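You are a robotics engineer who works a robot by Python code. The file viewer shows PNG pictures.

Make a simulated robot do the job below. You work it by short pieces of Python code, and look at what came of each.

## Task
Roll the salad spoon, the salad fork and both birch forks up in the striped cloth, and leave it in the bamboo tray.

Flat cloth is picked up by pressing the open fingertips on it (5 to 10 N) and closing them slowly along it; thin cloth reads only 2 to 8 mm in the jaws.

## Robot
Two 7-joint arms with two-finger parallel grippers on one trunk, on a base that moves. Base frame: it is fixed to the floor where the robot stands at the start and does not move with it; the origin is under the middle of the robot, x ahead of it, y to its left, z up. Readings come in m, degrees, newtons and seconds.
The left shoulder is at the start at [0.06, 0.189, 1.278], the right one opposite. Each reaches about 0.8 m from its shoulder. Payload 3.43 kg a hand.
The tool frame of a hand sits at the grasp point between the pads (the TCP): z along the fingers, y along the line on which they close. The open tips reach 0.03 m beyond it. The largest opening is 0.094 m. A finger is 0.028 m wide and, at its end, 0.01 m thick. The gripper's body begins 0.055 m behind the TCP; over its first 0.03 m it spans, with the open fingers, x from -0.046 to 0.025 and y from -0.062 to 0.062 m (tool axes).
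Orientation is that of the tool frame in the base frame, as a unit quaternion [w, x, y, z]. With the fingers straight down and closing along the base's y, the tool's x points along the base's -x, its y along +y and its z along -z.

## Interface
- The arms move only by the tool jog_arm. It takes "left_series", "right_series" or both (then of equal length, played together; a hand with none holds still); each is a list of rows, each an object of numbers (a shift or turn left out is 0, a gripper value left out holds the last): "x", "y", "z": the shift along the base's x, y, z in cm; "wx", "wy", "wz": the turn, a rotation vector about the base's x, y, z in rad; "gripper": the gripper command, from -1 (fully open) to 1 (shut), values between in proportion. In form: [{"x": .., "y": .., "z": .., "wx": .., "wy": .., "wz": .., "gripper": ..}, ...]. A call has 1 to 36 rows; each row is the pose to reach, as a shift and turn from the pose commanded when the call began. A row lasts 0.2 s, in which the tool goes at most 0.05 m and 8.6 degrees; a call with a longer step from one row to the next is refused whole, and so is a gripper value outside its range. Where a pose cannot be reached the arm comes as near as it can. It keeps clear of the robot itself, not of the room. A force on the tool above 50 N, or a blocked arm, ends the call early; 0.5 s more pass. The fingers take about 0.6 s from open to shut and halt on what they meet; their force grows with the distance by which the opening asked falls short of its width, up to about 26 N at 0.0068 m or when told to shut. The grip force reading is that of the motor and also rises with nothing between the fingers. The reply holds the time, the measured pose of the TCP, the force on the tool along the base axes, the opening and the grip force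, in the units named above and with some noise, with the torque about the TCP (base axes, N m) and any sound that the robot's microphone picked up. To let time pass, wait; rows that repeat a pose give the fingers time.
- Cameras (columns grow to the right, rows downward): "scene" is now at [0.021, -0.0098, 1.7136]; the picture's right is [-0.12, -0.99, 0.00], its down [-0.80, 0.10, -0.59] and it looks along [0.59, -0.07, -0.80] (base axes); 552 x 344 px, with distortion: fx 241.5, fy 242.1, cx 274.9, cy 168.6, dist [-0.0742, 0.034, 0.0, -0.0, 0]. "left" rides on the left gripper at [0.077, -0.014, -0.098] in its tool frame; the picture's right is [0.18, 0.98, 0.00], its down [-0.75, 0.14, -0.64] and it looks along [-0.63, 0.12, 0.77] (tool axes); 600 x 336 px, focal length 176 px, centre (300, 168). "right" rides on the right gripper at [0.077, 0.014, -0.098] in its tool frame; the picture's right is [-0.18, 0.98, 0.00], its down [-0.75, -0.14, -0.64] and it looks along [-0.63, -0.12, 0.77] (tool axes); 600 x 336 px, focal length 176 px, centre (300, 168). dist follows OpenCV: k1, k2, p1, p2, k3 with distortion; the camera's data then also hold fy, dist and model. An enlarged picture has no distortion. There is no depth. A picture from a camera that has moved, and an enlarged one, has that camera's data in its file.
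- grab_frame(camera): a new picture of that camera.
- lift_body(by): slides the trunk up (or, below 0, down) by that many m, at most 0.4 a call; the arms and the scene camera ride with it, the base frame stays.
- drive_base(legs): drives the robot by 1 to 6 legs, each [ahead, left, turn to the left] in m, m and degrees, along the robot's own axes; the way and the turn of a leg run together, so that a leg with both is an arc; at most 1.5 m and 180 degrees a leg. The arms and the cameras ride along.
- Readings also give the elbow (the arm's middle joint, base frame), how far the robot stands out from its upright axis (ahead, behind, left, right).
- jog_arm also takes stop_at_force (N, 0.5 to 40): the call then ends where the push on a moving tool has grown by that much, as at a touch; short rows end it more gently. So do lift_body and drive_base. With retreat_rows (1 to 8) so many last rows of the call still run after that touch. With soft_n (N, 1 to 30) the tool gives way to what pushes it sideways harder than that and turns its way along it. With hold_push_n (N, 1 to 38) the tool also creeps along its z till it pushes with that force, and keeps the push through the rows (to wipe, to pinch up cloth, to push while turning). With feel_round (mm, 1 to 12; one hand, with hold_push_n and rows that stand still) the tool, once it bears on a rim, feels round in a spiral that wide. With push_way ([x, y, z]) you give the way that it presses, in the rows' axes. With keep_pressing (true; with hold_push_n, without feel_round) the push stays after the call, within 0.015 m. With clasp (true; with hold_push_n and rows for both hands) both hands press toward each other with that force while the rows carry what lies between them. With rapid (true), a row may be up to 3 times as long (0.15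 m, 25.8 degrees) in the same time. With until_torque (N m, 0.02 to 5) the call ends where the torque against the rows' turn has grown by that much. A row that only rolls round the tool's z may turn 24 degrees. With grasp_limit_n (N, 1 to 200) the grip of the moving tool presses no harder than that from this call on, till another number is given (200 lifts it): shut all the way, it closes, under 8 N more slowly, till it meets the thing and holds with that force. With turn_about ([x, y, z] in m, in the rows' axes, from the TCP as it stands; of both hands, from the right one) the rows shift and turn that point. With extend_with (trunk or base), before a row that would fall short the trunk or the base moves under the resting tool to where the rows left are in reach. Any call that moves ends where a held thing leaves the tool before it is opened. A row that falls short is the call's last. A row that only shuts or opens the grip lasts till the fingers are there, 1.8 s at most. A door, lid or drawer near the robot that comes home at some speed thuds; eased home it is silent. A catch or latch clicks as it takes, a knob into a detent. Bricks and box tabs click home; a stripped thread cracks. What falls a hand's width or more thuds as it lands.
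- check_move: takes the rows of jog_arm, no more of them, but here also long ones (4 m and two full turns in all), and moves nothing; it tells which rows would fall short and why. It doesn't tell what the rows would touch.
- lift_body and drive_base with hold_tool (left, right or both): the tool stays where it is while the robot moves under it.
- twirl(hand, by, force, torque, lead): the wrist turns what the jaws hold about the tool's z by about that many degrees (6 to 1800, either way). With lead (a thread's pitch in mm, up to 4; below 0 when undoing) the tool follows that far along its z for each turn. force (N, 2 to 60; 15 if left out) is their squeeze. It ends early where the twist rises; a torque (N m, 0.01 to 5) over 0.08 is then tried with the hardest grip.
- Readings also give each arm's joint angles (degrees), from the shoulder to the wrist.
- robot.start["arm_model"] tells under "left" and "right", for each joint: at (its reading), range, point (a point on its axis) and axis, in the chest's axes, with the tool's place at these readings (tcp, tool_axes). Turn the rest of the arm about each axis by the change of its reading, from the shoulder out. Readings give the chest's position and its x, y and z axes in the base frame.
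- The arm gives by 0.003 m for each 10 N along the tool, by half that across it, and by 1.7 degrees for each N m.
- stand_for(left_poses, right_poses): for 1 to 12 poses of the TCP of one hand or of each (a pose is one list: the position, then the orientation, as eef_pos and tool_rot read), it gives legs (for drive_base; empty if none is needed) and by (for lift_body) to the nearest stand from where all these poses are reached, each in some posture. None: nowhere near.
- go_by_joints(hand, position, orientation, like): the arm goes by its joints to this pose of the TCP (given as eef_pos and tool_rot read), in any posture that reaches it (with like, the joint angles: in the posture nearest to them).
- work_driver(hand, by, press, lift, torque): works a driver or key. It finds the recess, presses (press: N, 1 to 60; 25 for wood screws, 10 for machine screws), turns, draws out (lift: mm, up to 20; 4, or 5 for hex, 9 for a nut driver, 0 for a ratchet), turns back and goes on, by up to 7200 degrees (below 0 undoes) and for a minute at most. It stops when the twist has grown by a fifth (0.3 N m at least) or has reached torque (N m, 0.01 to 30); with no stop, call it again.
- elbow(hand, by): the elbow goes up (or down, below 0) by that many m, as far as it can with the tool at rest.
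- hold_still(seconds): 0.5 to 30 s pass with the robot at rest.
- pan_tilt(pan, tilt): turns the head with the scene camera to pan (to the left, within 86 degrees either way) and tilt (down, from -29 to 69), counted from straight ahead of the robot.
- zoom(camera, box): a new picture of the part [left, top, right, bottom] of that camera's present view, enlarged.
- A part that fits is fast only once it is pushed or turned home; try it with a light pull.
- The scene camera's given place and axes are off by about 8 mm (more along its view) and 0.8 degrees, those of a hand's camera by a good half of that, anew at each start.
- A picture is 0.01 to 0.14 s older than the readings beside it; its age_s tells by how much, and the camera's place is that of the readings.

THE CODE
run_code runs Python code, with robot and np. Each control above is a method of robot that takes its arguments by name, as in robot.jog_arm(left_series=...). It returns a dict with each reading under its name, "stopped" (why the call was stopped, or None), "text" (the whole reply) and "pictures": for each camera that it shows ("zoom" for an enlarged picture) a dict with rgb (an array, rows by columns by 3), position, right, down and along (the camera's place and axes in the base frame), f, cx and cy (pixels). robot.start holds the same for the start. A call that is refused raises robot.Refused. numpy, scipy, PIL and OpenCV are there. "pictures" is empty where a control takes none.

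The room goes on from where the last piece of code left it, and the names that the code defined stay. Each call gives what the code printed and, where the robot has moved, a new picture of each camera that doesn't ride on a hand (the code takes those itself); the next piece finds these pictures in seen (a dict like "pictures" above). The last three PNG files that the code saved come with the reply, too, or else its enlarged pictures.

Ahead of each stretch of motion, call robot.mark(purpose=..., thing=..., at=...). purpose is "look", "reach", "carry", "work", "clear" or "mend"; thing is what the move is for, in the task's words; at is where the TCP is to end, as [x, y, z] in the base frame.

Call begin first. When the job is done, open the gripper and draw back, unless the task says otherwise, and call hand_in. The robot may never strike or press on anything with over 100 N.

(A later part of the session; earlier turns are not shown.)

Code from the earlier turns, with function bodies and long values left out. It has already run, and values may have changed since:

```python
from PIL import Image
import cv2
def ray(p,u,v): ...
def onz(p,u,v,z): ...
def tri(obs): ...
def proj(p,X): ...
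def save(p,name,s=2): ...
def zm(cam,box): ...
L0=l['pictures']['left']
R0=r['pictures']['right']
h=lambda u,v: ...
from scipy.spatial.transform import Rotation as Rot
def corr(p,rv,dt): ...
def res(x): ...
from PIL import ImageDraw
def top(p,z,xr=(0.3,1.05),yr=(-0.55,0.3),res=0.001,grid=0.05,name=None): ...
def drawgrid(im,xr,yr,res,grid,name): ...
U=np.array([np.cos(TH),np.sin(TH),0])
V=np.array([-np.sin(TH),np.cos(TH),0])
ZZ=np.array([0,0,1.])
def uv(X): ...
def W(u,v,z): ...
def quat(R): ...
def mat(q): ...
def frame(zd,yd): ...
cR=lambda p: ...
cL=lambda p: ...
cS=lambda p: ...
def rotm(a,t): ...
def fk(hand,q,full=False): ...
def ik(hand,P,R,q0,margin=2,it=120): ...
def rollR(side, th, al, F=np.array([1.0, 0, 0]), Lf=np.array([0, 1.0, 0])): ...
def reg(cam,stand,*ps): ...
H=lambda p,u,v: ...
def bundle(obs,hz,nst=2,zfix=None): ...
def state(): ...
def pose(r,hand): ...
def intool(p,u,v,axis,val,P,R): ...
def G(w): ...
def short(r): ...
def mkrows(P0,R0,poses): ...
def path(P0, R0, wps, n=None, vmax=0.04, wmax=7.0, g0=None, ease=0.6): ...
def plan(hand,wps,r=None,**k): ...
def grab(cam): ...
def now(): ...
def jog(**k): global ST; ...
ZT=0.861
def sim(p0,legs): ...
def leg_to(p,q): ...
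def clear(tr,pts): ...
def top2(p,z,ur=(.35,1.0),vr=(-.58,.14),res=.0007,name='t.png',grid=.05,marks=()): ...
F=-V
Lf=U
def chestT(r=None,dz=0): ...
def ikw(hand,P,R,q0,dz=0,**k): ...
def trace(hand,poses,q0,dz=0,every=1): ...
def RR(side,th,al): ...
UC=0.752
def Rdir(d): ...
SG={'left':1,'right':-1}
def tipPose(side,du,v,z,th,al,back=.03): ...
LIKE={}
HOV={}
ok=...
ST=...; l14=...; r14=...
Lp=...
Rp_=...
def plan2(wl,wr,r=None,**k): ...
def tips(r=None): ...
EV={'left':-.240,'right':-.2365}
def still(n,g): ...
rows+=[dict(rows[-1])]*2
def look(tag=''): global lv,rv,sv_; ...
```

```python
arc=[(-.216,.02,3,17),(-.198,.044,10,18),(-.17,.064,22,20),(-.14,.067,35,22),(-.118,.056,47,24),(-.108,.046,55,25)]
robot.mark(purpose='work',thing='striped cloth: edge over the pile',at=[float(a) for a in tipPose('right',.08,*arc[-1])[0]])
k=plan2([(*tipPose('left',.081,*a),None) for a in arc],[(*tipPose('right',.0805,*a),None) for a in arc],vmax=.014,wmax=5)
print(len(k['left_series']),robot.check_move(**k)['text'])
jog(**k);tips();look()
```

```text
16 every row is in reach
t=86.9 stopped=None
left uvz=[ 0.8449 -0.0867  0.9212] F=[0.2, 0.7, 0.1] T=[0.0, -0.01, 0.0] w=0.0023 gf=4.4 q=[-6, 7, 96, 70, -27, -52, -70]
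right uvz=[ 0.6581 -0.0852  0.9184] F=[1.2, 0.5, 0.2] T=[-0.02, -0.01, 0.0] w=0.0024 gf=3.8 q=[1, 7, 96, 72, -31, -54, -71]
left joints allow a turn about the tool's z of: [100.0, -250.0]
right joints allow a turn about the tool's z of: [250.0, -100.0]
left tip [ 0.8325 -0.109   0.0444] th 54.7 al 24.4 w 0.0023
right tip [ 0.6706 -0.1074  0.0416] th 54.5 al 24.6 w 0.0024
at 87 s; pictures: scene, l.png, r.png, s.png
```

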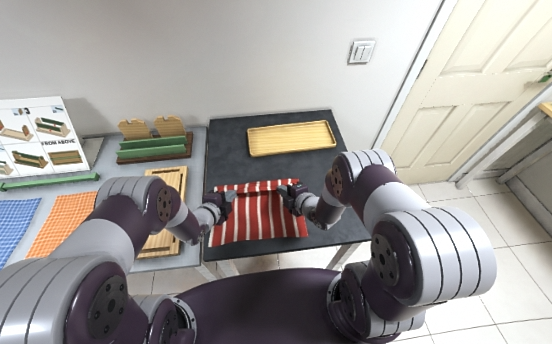

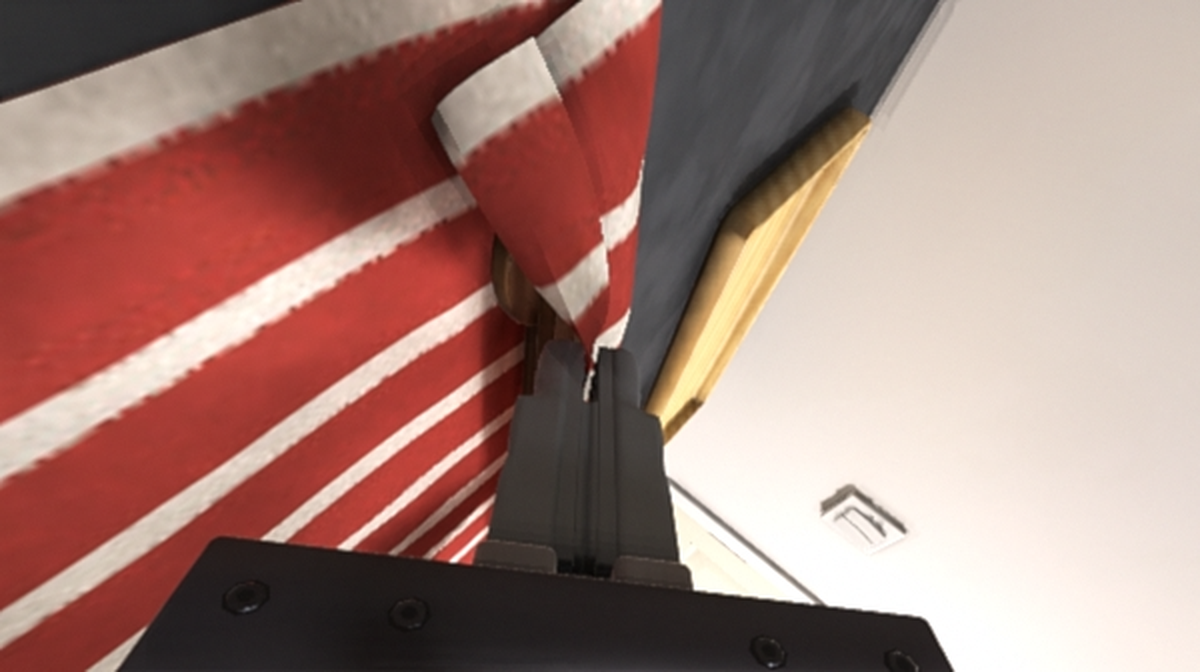

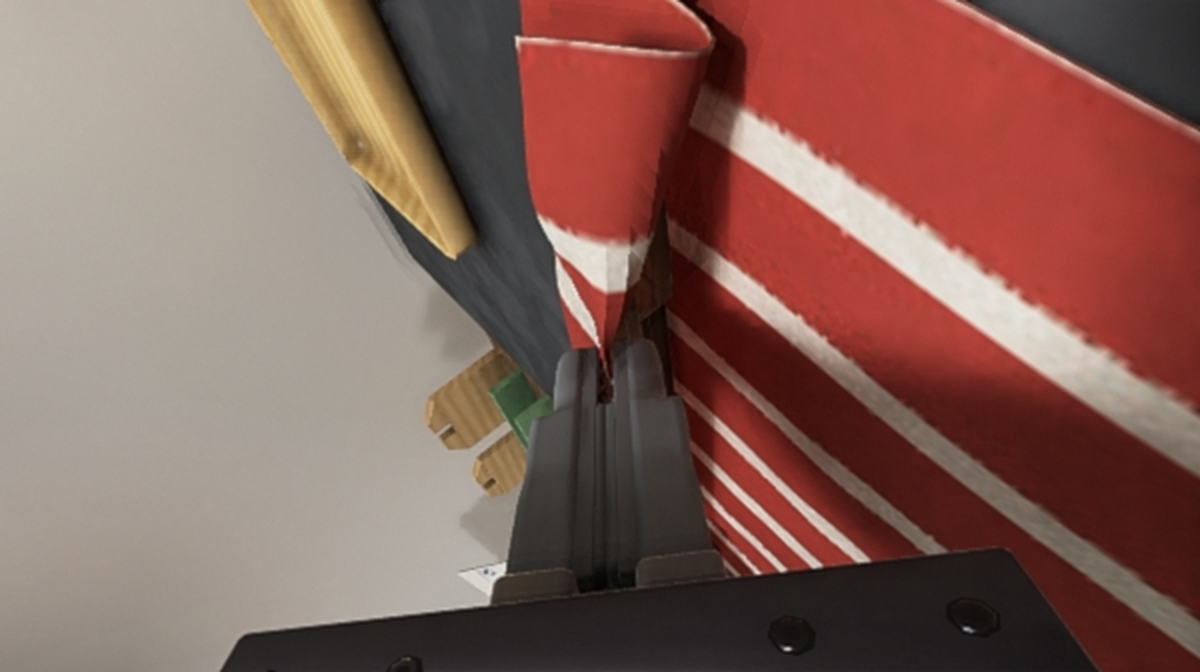

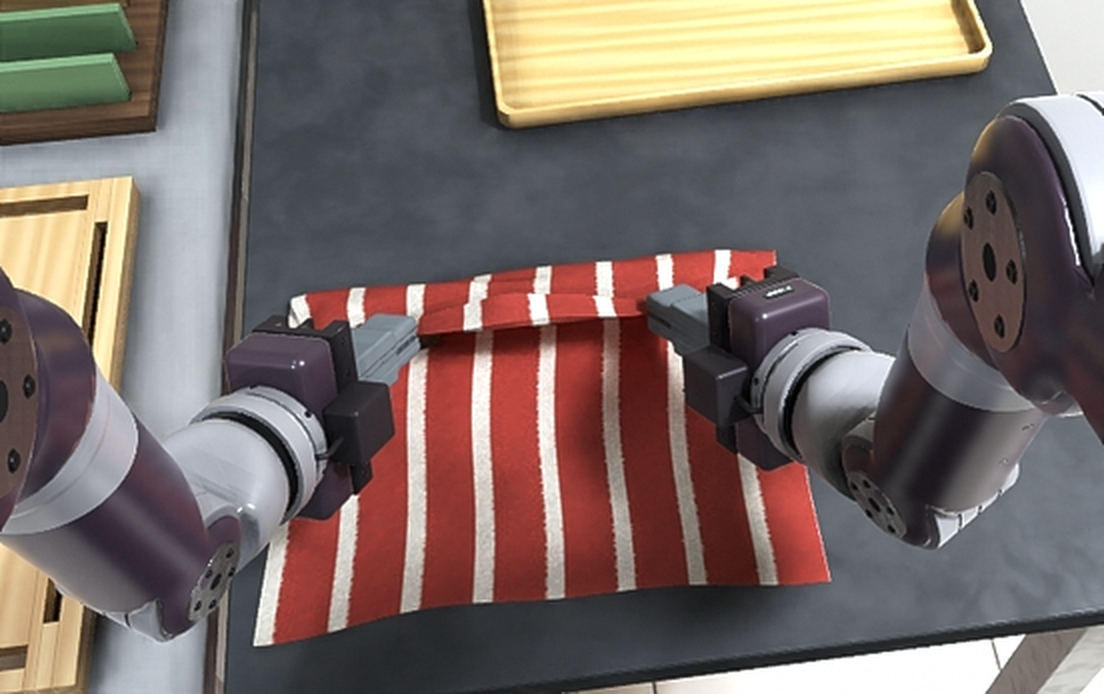

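```python
save(zm('scene',[205,170,305,215]),'s.png')
a=grab('left');b=grab('right')
def upright(p,s=2):
    # turn a hand picture so that world up is up
    ang=np.degrees(np.arctan2(ZZ@p['right'],-(ZZ@p['down'])))
    im=Image.fromarray(p['rgb']);im=im.resize((im.width*s,im.height*s),Image.LANCZOS)
    return im.rotate(ang,resample=Image.BICUBIC,expand=True)
def virt(p,target,fov=60,size=(900,700),name=None,f=None):
    # re-aim a picture at a target, level
    o=np.array(p['position']);al=target-o;al/=np.linalg.norm(al);rt=np.cross(al,ZZ);rt/=np.linalg.norm(rt);dn=np.cross(al,rt)
    f=size[0]/2/np.tan(np.radians(fov/2));xs,ys=np.meshgrid(np.arange(size[0])-size[0]/2,np.arange(size[1])-size[1]/2)
    D=al+xs.ravel()[:,None]/f*rt+ys.ravel()[:,None]/f*dn;w,d=proj(p,o+D);w[d<=0]=-1
    im=cv2.remap(np.ascontiguousarray(p['rgb']),w[:,0].reshape(xs.shape).astype('f4'),w[:,1].reshape(xs.shape).astype('f4'),cv2.INTER_CUBIC)
    q=dict(rgb=im,position=o,right=rt,down=dn,along=al,f=f,cx=size[0]/2,cy=size[1]/2)
    if name:Image.fromarray(im).save(name)
    return q
va=virt(cL(a),W(.87,-.133,ZT+.02),80,name='l.png');vb=virt(cR(b),W(.635,-.133,ZT+.02),80,name='r.png')
```

```text
at 87 s; pictures: s.png, l.png, r.png
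```

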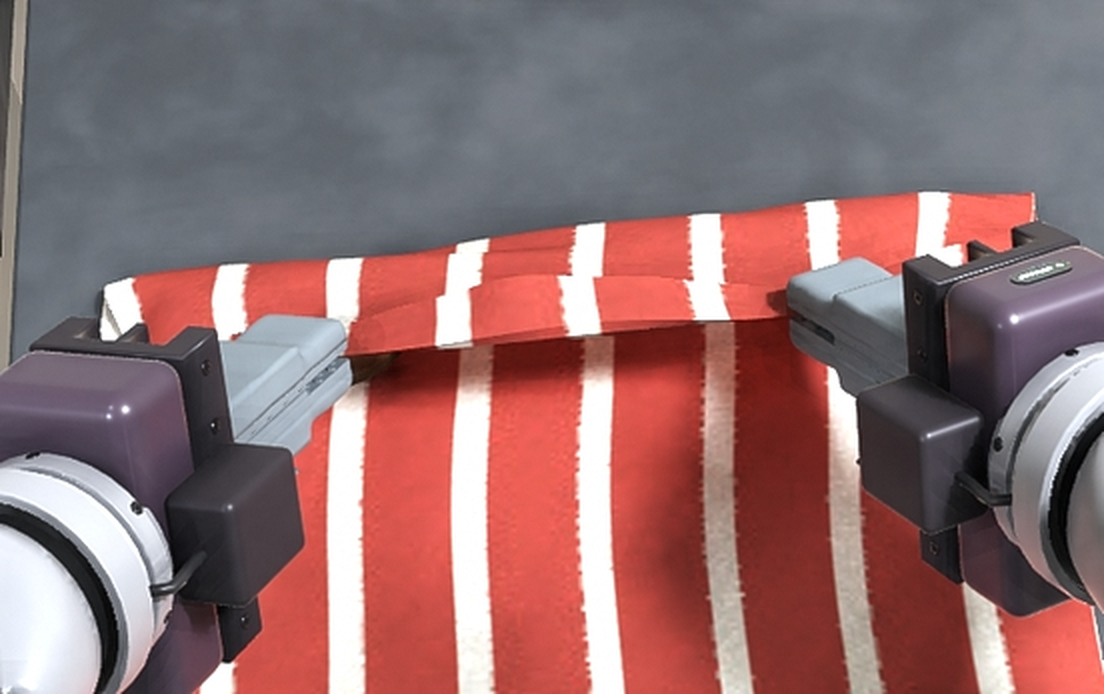

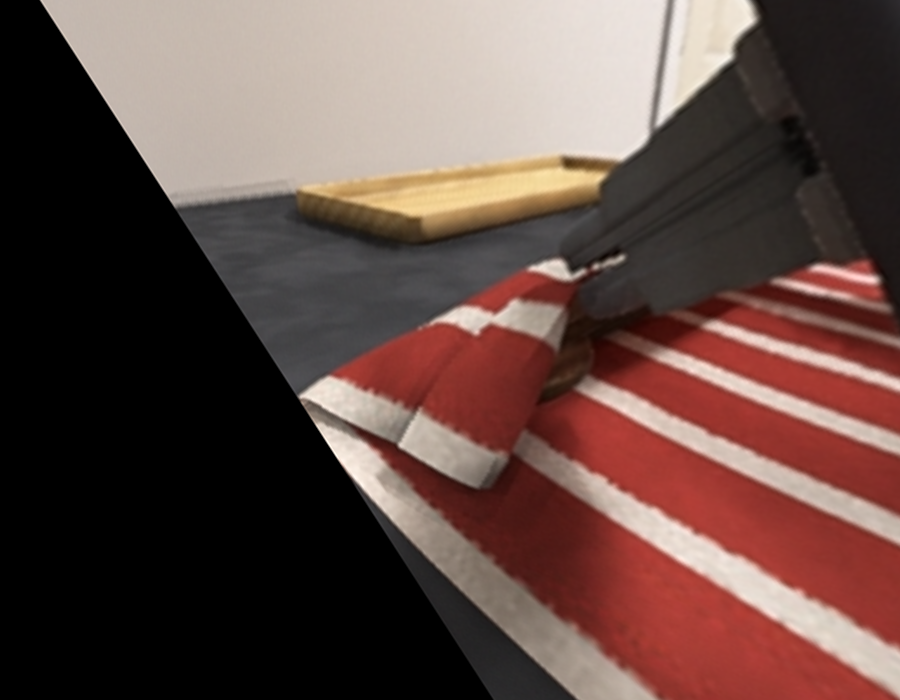

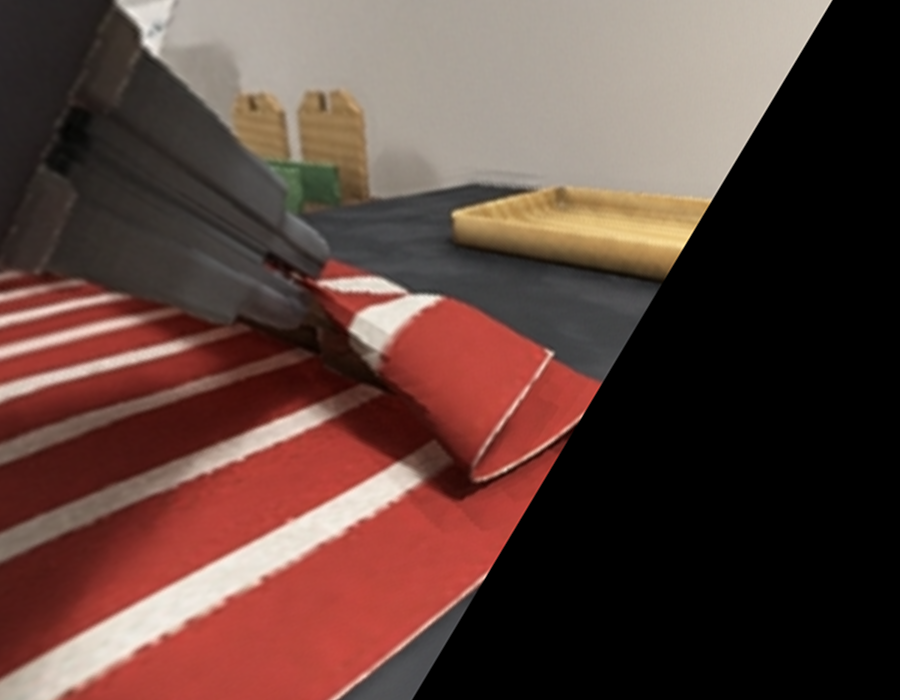

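```python
def seq2(fn,r=None):
    r=r or ST
    return {sd+'_series':mkrows(*pose(r,sd),fn(sd)) for sd in('left','right')}
def rel(sd):
    T=lambda *a:tipPose(sd,*a)
    out=[(*T(.081,-.105,.037,55,25),None),(*T(.081,-.102,.029,55,25),None),(*T(.081,-.101,.026,55,25),G(.008)),(*T(.081,-.100,.026,55,25),G(.016)),(*T(.081,-.097,.026,55,25),G(.02))]
    P,R=T(.081,-.097,.026,55,25)
    out+=path(P,R,[(*T(.084,-.075,.034,53,25),G(.022)),(*T(.08,-.07,.065,40,25),G(.04)),(*T(.072,-.10,.085,15,25),G(.065))],g0=G(.02),n=10)
    return out
k=seq2(rel);print(robot.check_move(**k)['text'])
robot.mark(purpose='clear',thing='striped cloth: edge over the pile',at=[float(a) for a in tipPose('right',.072,-.10,.085,15,25)[0]])
jog(**k);tips()
def look2(v=-.133,fov=80):
    global va,vb,sv_
    va=virt(cL(grab('left')),W(.85,v,ZT+.02),fov,name='l.png');vb=virt(cR(grab('right')),W(.655,v,ZT+.02),fov,name='r.png')
    sv_=zm('scene',[195,150,325,250]);save(sv_,'s.png')
look2()
```

```text
every row is in reach
t=91.0 stopped=None
left uvz=[ 0.836  -0.0917  0.9718] F=[0.1, -0.5, -0.4] T=[0.0, -0.01, -0.01] w=0.0646 gf=0.0 q=[-5, 28, 32, 103, -90, -24, 4]
right uvz=[ 0.6684 -0.0915  0.9703] F=[0.4, 0.0, -0.4] T=[0.02, 0.01, 0.0] w=0.0649 gf=0.3 q=[-1, 27, 33, 105, -90, -25, 1]
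left joints allow a turn about the tool's z of: [220.0, -180.0]
right joints allow a turn about the tool's z of: [180.0, -220.0]
left tip [ 0.8231 -0.0989  0.0847] th 15.3 al 25.4 w 0.0646
right tip [ 0.6811 -0.0986  0.0831] th 15.3 al 25.2 w 0.0649
at 91 s; pictures: scene, l.png, r.png, s.png
```

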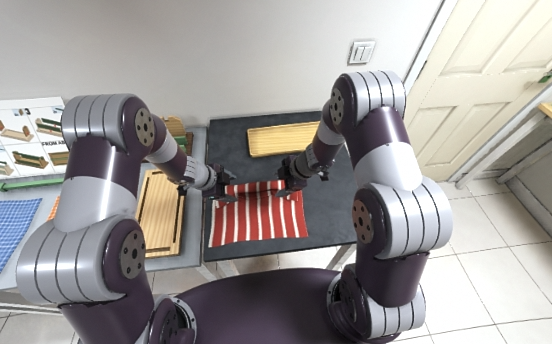

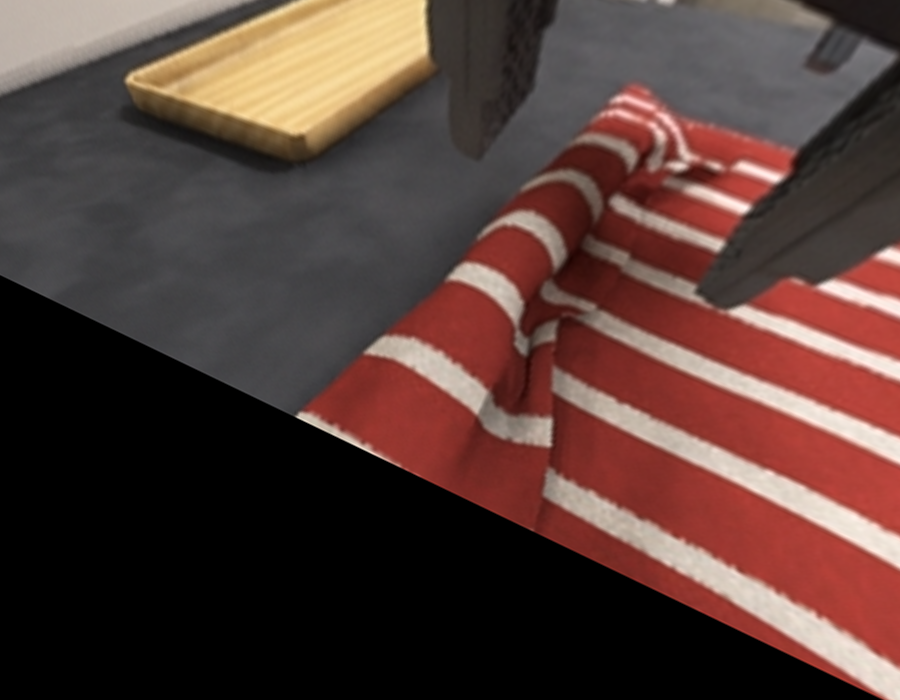

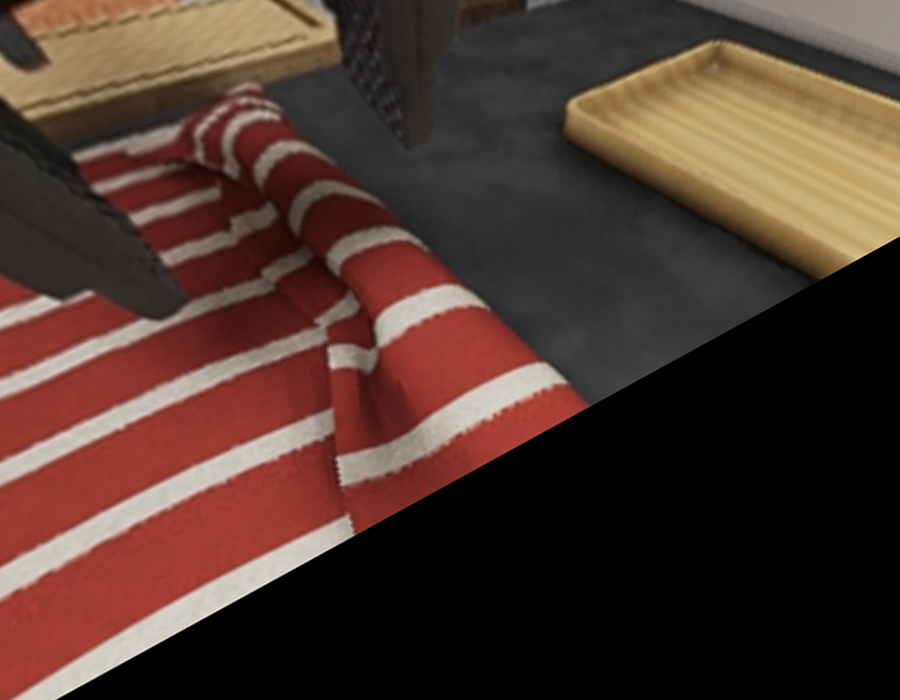

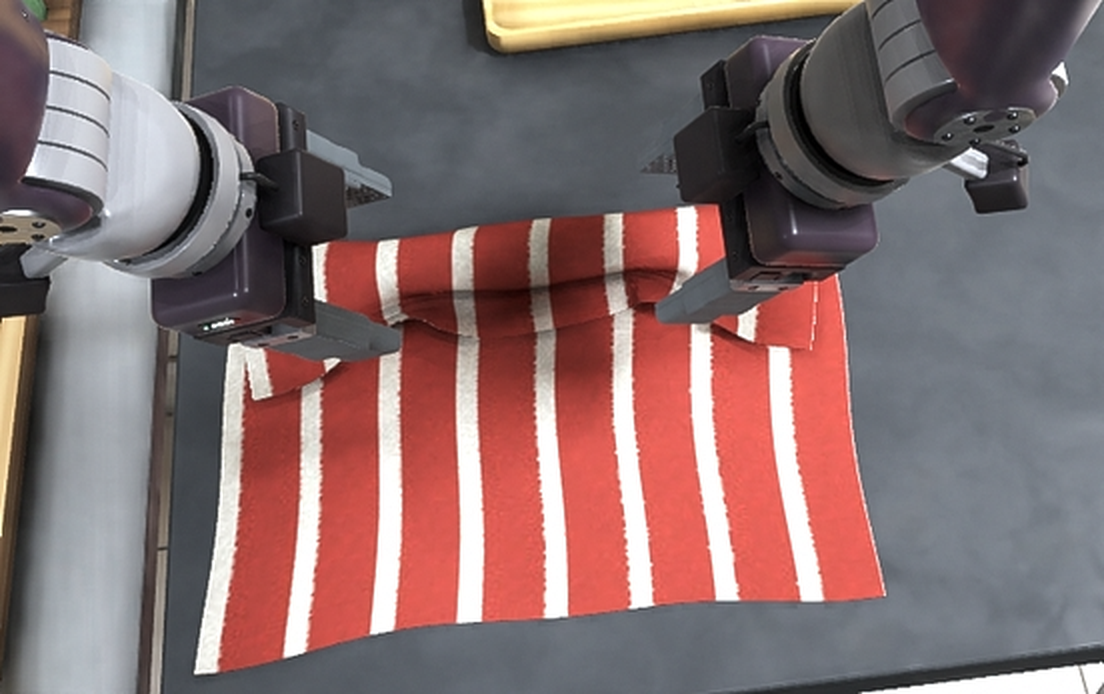

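```python
top2(cS(sv_),ZT+.002,ur=(.55,.95),vr=(-.22,.1),res=.0005,name='t.png',grid=.02);
def overlay(q,u,name,vr=(-.19,-.07),zr=(0,.05),step=.01):
    I=Image.fromarray(q['rgb'].copy());D=ImageDraw.Draw(I,'RGBA')
    for v in np.arange(vr[0],vr[1]+1e-6,step):
        w,_=proj(q,[W(u,v,ZT+zr[0]),W(u,v,ZT+zr[1])]);D.line([tuple(w[0]),tuple(w[1])],fill=(0,255,255,110))
        if round(v*100)%2==0:D.text(tuple(w[0]),'%d'%round(v*100),fill=(0,255,0,255))
    for z in np.arange(zr[0],zr[1]+1e-6,step):
        w,_=proj(q,[W(u,vr[0],ZT+z),W(u,vr[1],ZT+z)]);D.line([tuple(w[0]),tuple(w[1])],fill=(0,255,255,110))
    I.save(name)
a=virt(cL(zm('left',[170,20,430,190])),W(.79,-.125,ZT+.02),60);overlay(a,.789,'l.png')
b=virt(cR(zm('right',[170,20,430,190])),W(.705,-.125,ZT+.02),60);overlay(b,.706,'r.png')
```

```text
at 91 s; pictures: t.png, l.png, r.png
```

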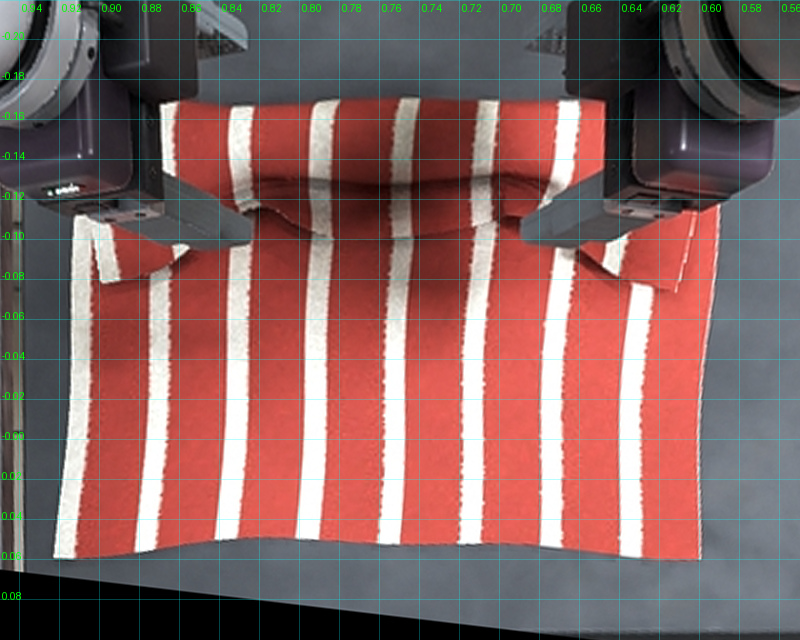

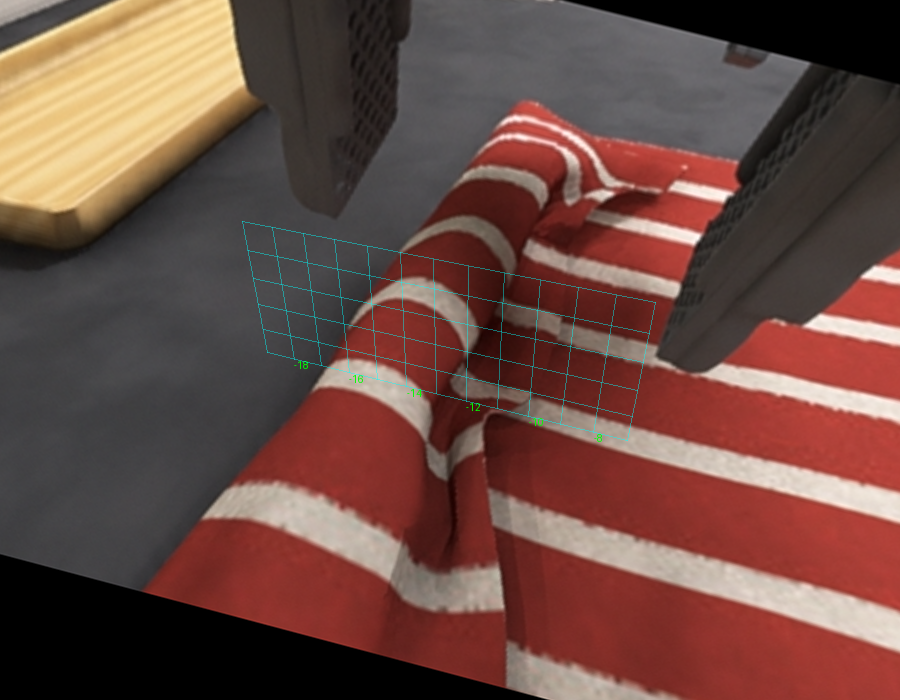

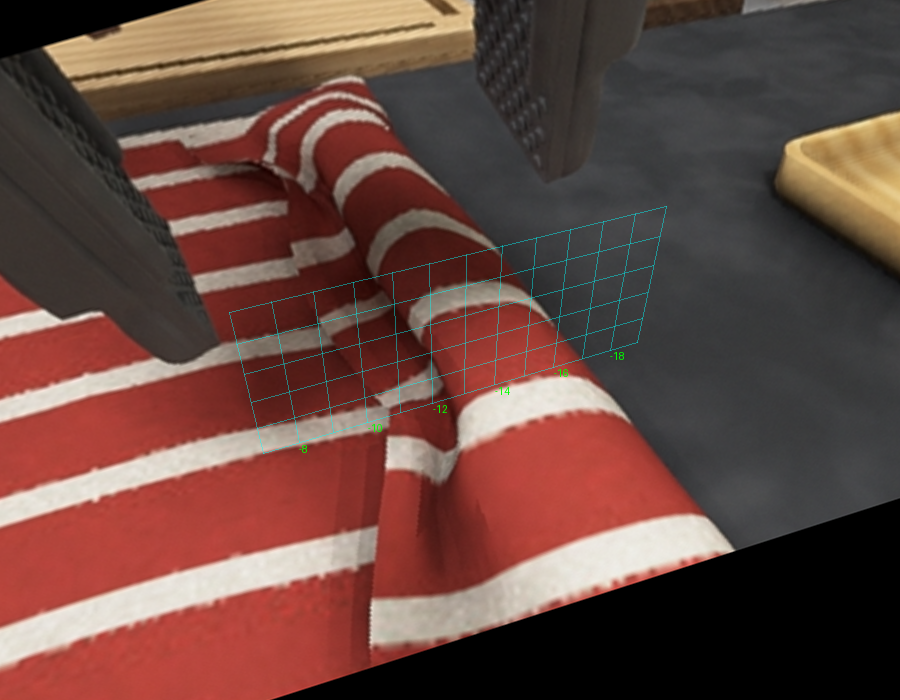

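```python
def rp(side,du,vc,zc,th,al,d):
    t=np.radians(th);return tipPose(side,du,vc-d*np.sin(t),zc-d*np.cos(t),th,al)
def lowest(side,P,R,w,parts=False):
    f=[(x,sy*y,.03) for x in(-.012,.012) for sy in(-1,1) for y in(w/2,w/2+.008)]+[(x,sy*(w/2+.015),z) for x in(-.014,.014) for sy in(-1,1) for z in(.012,-.055)]
    b=[(x,sy*.045,-.055) for x in(-.025,.025) for sy in(-1,1)]+[(x,sy*.052,z) for x in(-.027,.027) for sy in(-1,1) for z in(-.072,-.105)]
    zf=min((P+R@np.array(p))[2] for p in f);zb=min((P+R@np.array(p))[2] for p in b)
    zb=min(zb,(P+R@[0,0,-.205])[2]-.062,(P+R@[.085,-.014*SG[side],-.108])[2]-.028)
    return (zf-ZT,zb-ZT) if parts else min(zf,zb)-ZT
DU=.080;VC=-.134;AL=20
print([np.round(lowest('left',*rp('left',DU,VC,.0125,th,AL,.005),.05,True),4) for th in(0,15,30,45,60,75,85)])
robot.mark(purpose='reach',thing='wrapped pile',at=[float(a) for a in rp('right',DU,VC,.0125,0,AL,.005)[0]])
wp=lambda sd:[(*rp(sd,DU+.004,VC,.06,0,AL,.005),G(.072)),(*rp(sd,DU,VC,.0135,0,AL,.005),G(.072))]
k=plan2(wp('left'),wp('right'),vmax=.018)
for kk in k:k[kk].append(dict(k[kk][-1]))
print(robot.check_move(**k)['text']);jog(**k);tips();look()
```

```text
[array([0.0034, 0.0788]), array([-0.0048,  0.0649]), array([-0.0119,  0.0474]), array([-0.0173,  0.0276]), array([-0.0206,  0.0067]), array([-0.0243, -0.0166]), array([-0.0267, -0.0322])]
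every row is in reach
t=92.8 stopped=None
left uvz=[ 0.8444 -0.1328  0.8962] F=[-0.1, -0.9, 0.6] T=[-0.02, 0.04, 0.05] w=0.0714 gf=0.0 q=[-6, 58, 7, 91, -135, -29, 54]
right uvz=[ 0.6586 -0.1317  0.9001] F=[-0.9, -0.2, 0.1] T=[0.0, 0.03, -0.05] w=0.0717 gf=0.0 q=[-1, 56, 8, 94, -134, -28, 51]
left joints allow a turn about the tool's z of: [230.0, -120.0]
right joints allow a turn about the tool's z of: [120.0, -230.0]
left tip [ 0.834  -0.1326  0.007 ] th -0.3 al 20.1 w 0.0714
right tip [ 0.6689 -0.1317  0.0109] th -0.1 al 20.0 w 0.0717
at 94 s; pictures: scene, l.png, r.png, s.png
```

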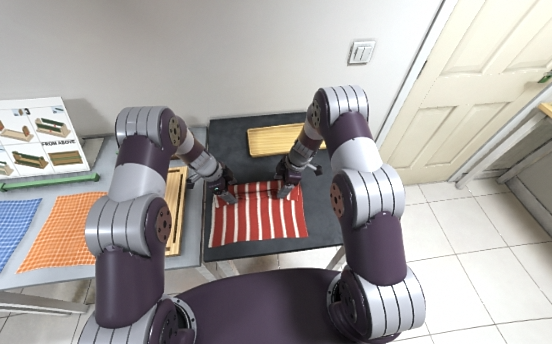

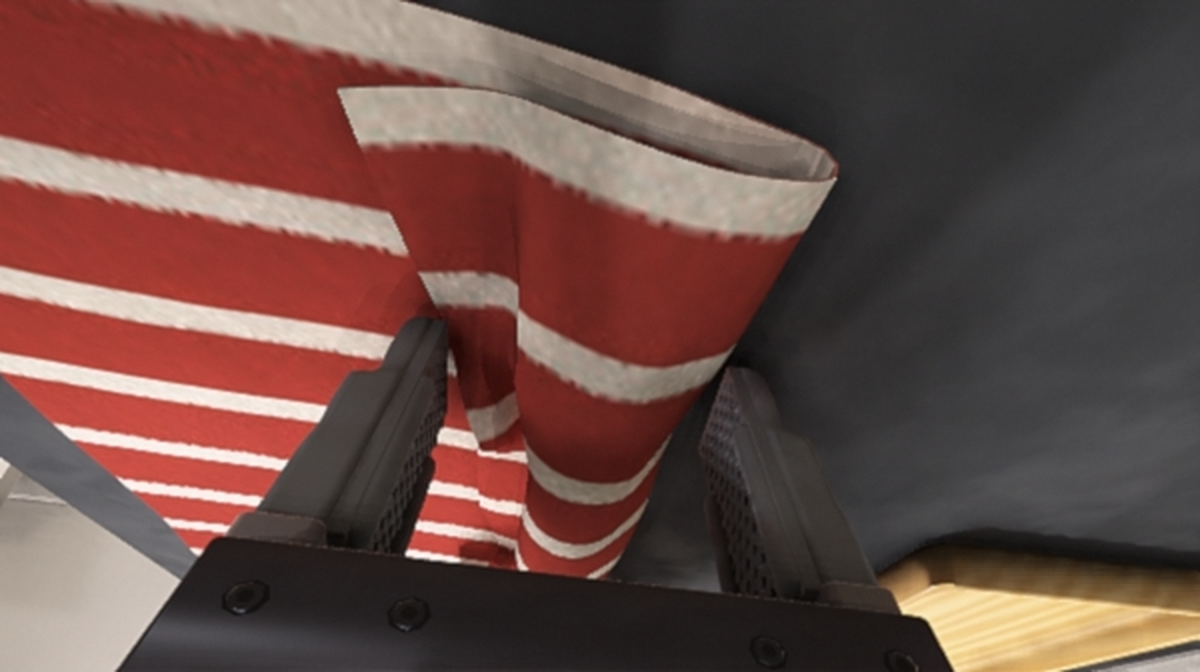

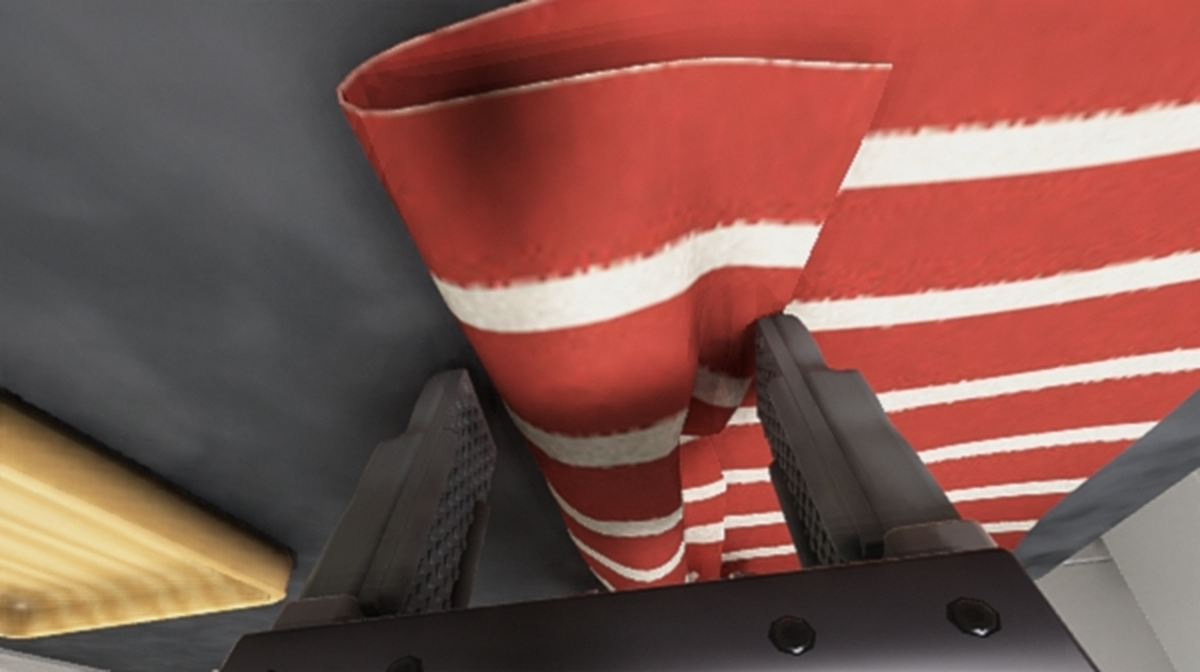

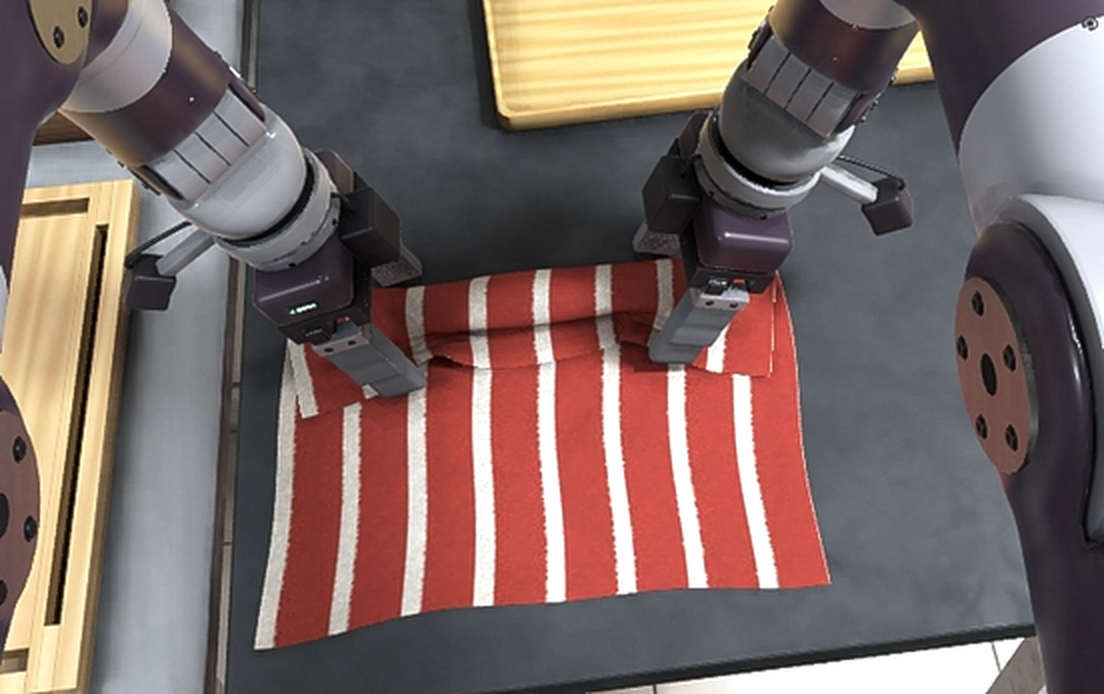

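```python
MOUNT={}
for sd,p in(('left',L0),('right',R0)):
    P,R=pose(robot.start,sd);A=np.stack([p['right'],p['down'],p['along']],1)
    MOUNT[sd]=(R.T@(p['position']-P),R.T@A);print(MOUNT[sd][0])
def settle():
    global ST
    ST=dict(ST)
    for sd in('left','right'):
        p=grab(sd);A=np.stack([p['right'],p['down'],p['along']],1);R=Rot.from_matrix(A@MOUNT[sd][1].T).as_matrix()
        ST[sd+'_eef_pos']=list(p['position']-R@MOUNT[sd][0]);ST[sd+'_tool_rot']=quat(R)
settle();tips()
```

```text
[ 0.07822269 -0.01554378 -0.09564378]
[ 0.07742489  0.01474538 -0.09754538]
left tip [ 0.8336 -0.1329  0.0085] th -0.3 al 19.9 w 0.0714
right tip [ 0.6695 -0.1317  0.0099] th -0.2 al 19.9 w 0.0717
at 94 s; pictures: none, as the robot has not moved
```

```python
robot.mark(purpose='work',thing='rolling the striped cloth',at=[float(a) for a in rp('right',DU,VC,.0125,0,AL,.005)[0]])
k=seq2(lambda sd:[(*rp(sd,DU,-.1335,.013,0,AL,.005),G(w)) for w in(.064,.056,.048,.04,0)])
jog(**k,grasp_limit_n=10);settle();tips();look()
```

```text
t=97.2 stopped=None
left uvz=[ 0.8434 -0.1343  0.8995] F=[-0.1, -0.3, 4.8] T=[-0.01, 0.04, 0.03] w=0.0445 gf=9.8 q=[-6, 58, 8, 91, -135, -29, 54]
right uvz=[ 0.662  -0.1341  0.8969] F=[0.4, 0.0, 0.5] T=[0.0, -0.01, 0.04] w=0.0423 gf=10.4 q=[-2, 57, 8, 93, -134, -28, 50]
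left joints allow a turn about the tool's z of: [230.0, -120.0]
right joints allow a turn about the tool's z of: [120.0, -230.0]
left tip [ 0.8311 -0.1346  0.0114] th 0.0 al 20.1 w 0.0445
right tip [ 0.6726 -0.1352  0.0075] th 0.3 al 20.2 w 0.0423
at 98 s; pictures: scene, l.png, r.png, s.png
```

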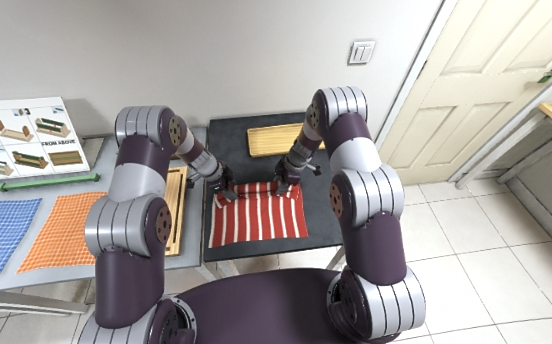

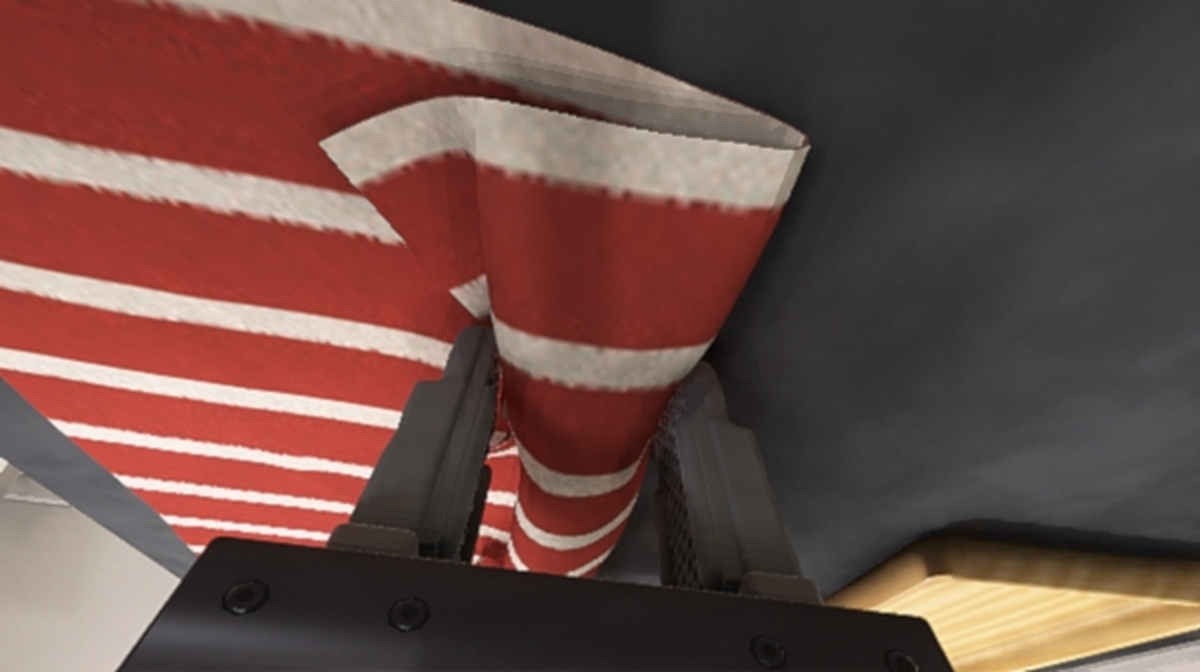

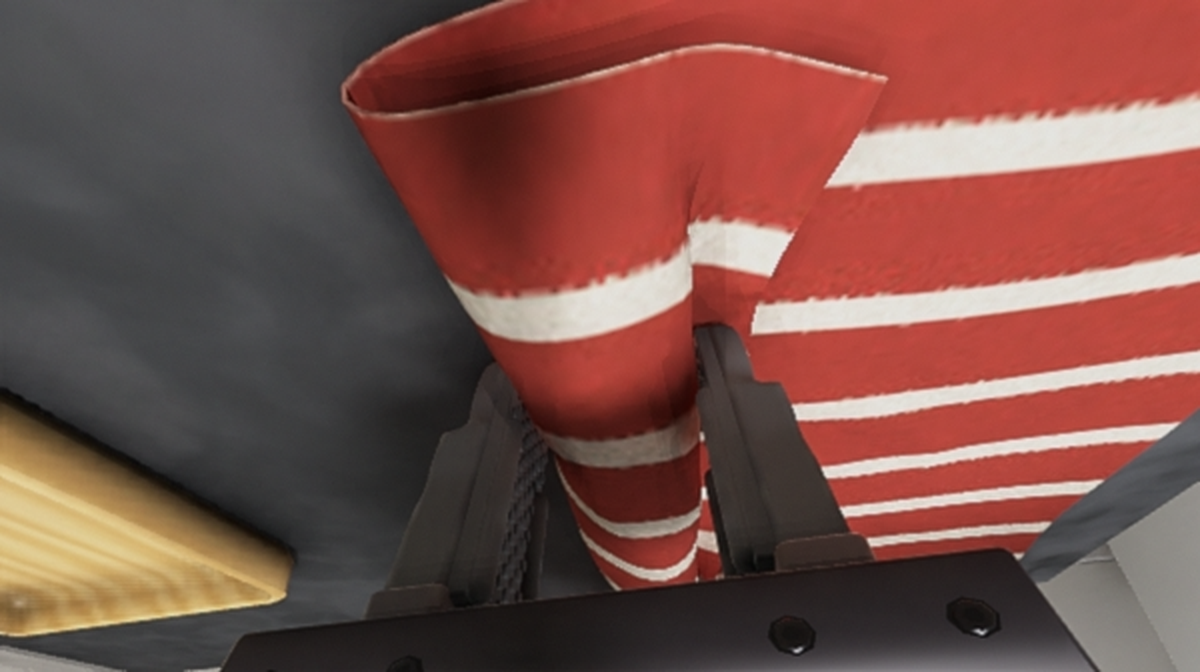

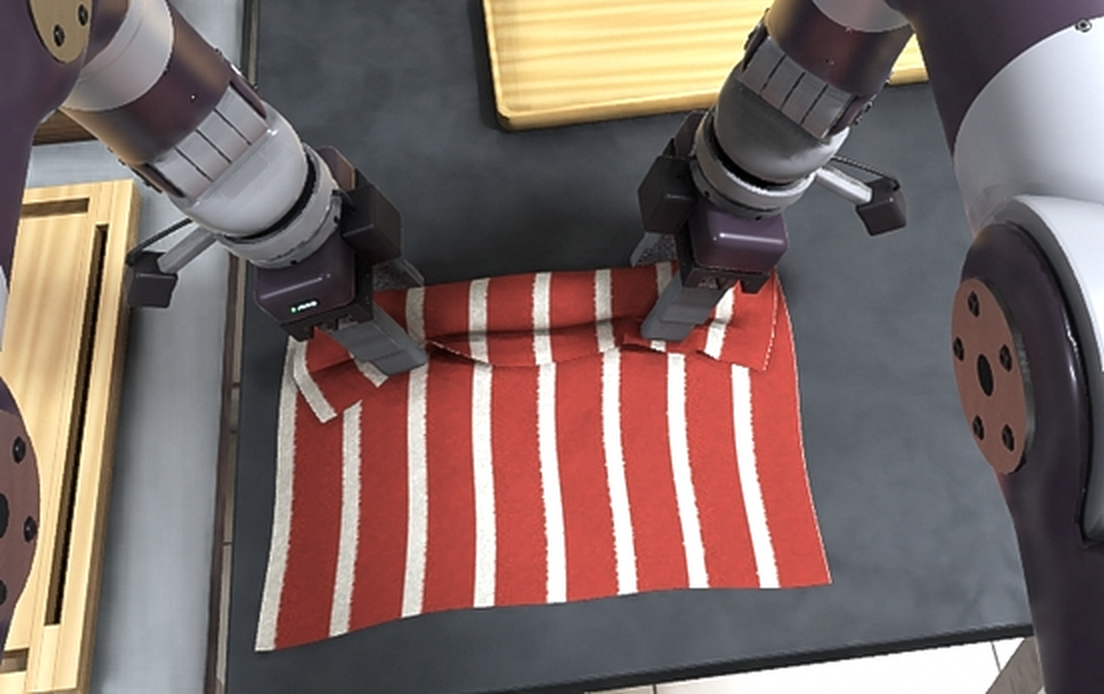

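```python
CMD={sd:rp(sd,DU,-.1335,.013,0,AL,.005) for sd in SG}
def run(ps,check=True,**k):
    # ps: side -> list of (P,R,g), rows measured from the commanded pose
    a={sd+'_series':mkrows(*CMD[sd],p) for sd,p in ps.items()}
    if check:
        c=robot.check_move(**a)['text']
        if 'every row' not in c: print('NOT RUN',c);return False
    jog(**a,**k)
    if ST['stopped'] is None:
        for sd,p in ps.items():CMD[sd]=p[-1][:2]
    settle();tips();return ST['stopped'] is None
def easeq(n,e=.6):
    a=np.arange(1,n+1)/n;return (1-e)*a+e*(3*a*a-2*a**3)
def stroke(sides,Cc,dth,clr,n=14,dv=0,wid=None):
    out={sd:[] for sd in sides};cs=[]
    for a in easeq(n):
        Rr=rotm(-U,np.radians(dth*a));pp={sd:(Cc+Rr@(CMD[sd][0]-Cc)+dv*a*V,Rr@CMD[sd][1]) for sd in sides}
        lift=clr(a,min(lowest(sd,*pp[sd],ST[sd+'_grip_width']) for sd in sides))
        for sd in sides:out[sd].append((pp[sd][0]+lift*ZZ,pp[sd][1],None))
        cs.append(Cc+lift*ZZ+dv*a*V)
    return out,cs
Cc=W(UC,-.1335,ZT+.013)
ps,cs=stroke(SG,Cc,80,lambda a,lo:.004+.004*max(0,a-.5)/.5-lo,n=16,dv=.008)
print([round(c[2]-ZT,4) for c in cs]);Cc1=cs[-1]
robot.mark(purpose='work',thing='rolling the striped cloth',at=[float(a) for a in ps['right'][-1][0]])
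run(ps);look2(-.125)
```

```text
[np.float64(0.0144), np.float64(0.0162), np.float64(0.0184), np.float64(0.0209), np.float64(0.0234), np.float64(0.0259), np.float64(0.0283), np.float64(0.0304), np.float64(0.0329), np.float64(0.0349), np.float64(0.0365), np.float64(0.0377), np.float64(0.0394), np.float64(0.0412), np.float64(0.0426), np.float64(0.045)]
t=100.0 stopped=stopped in row 9 (left hand): the held thing left the tool; the commanded pose is now the measured one
left uvz=[ 0.8411 -0.1194  0.9072] F=[0.3, 0.5, 0.6] T=[0.02, 0.0, -0.02] w=0.0277 gf=0.1 q=[-8, 20, 67, 79, -41, -26, -46]
right uvz=[ 0.6644 -0.1219  0.9095] F=[-0.2, -1.0, -1.3] T=[0.02, 0.03, 0.01] w=0.0414 gf=9.4 q=[-3, 21, 65, 82, -43, -28, -47]
left joints allow a turn about the tool's z of: [150.0, -230.0]
right joints allow a turn about the tool's z of: [230.0, -150.0]
stopped in row 9 (left hand): the held thing left the tool; the commanded pose is now the measured one
left tip [ 0.83   -0.1334  0.0263] th 32.3 al 20.4 w 0.0277
right tip [ 0.674  -0.1333  0.0237] th 31.9 al 20.5 w 0.0414
at 101 s; pictures: scene, l.png, r.png, s.png
```

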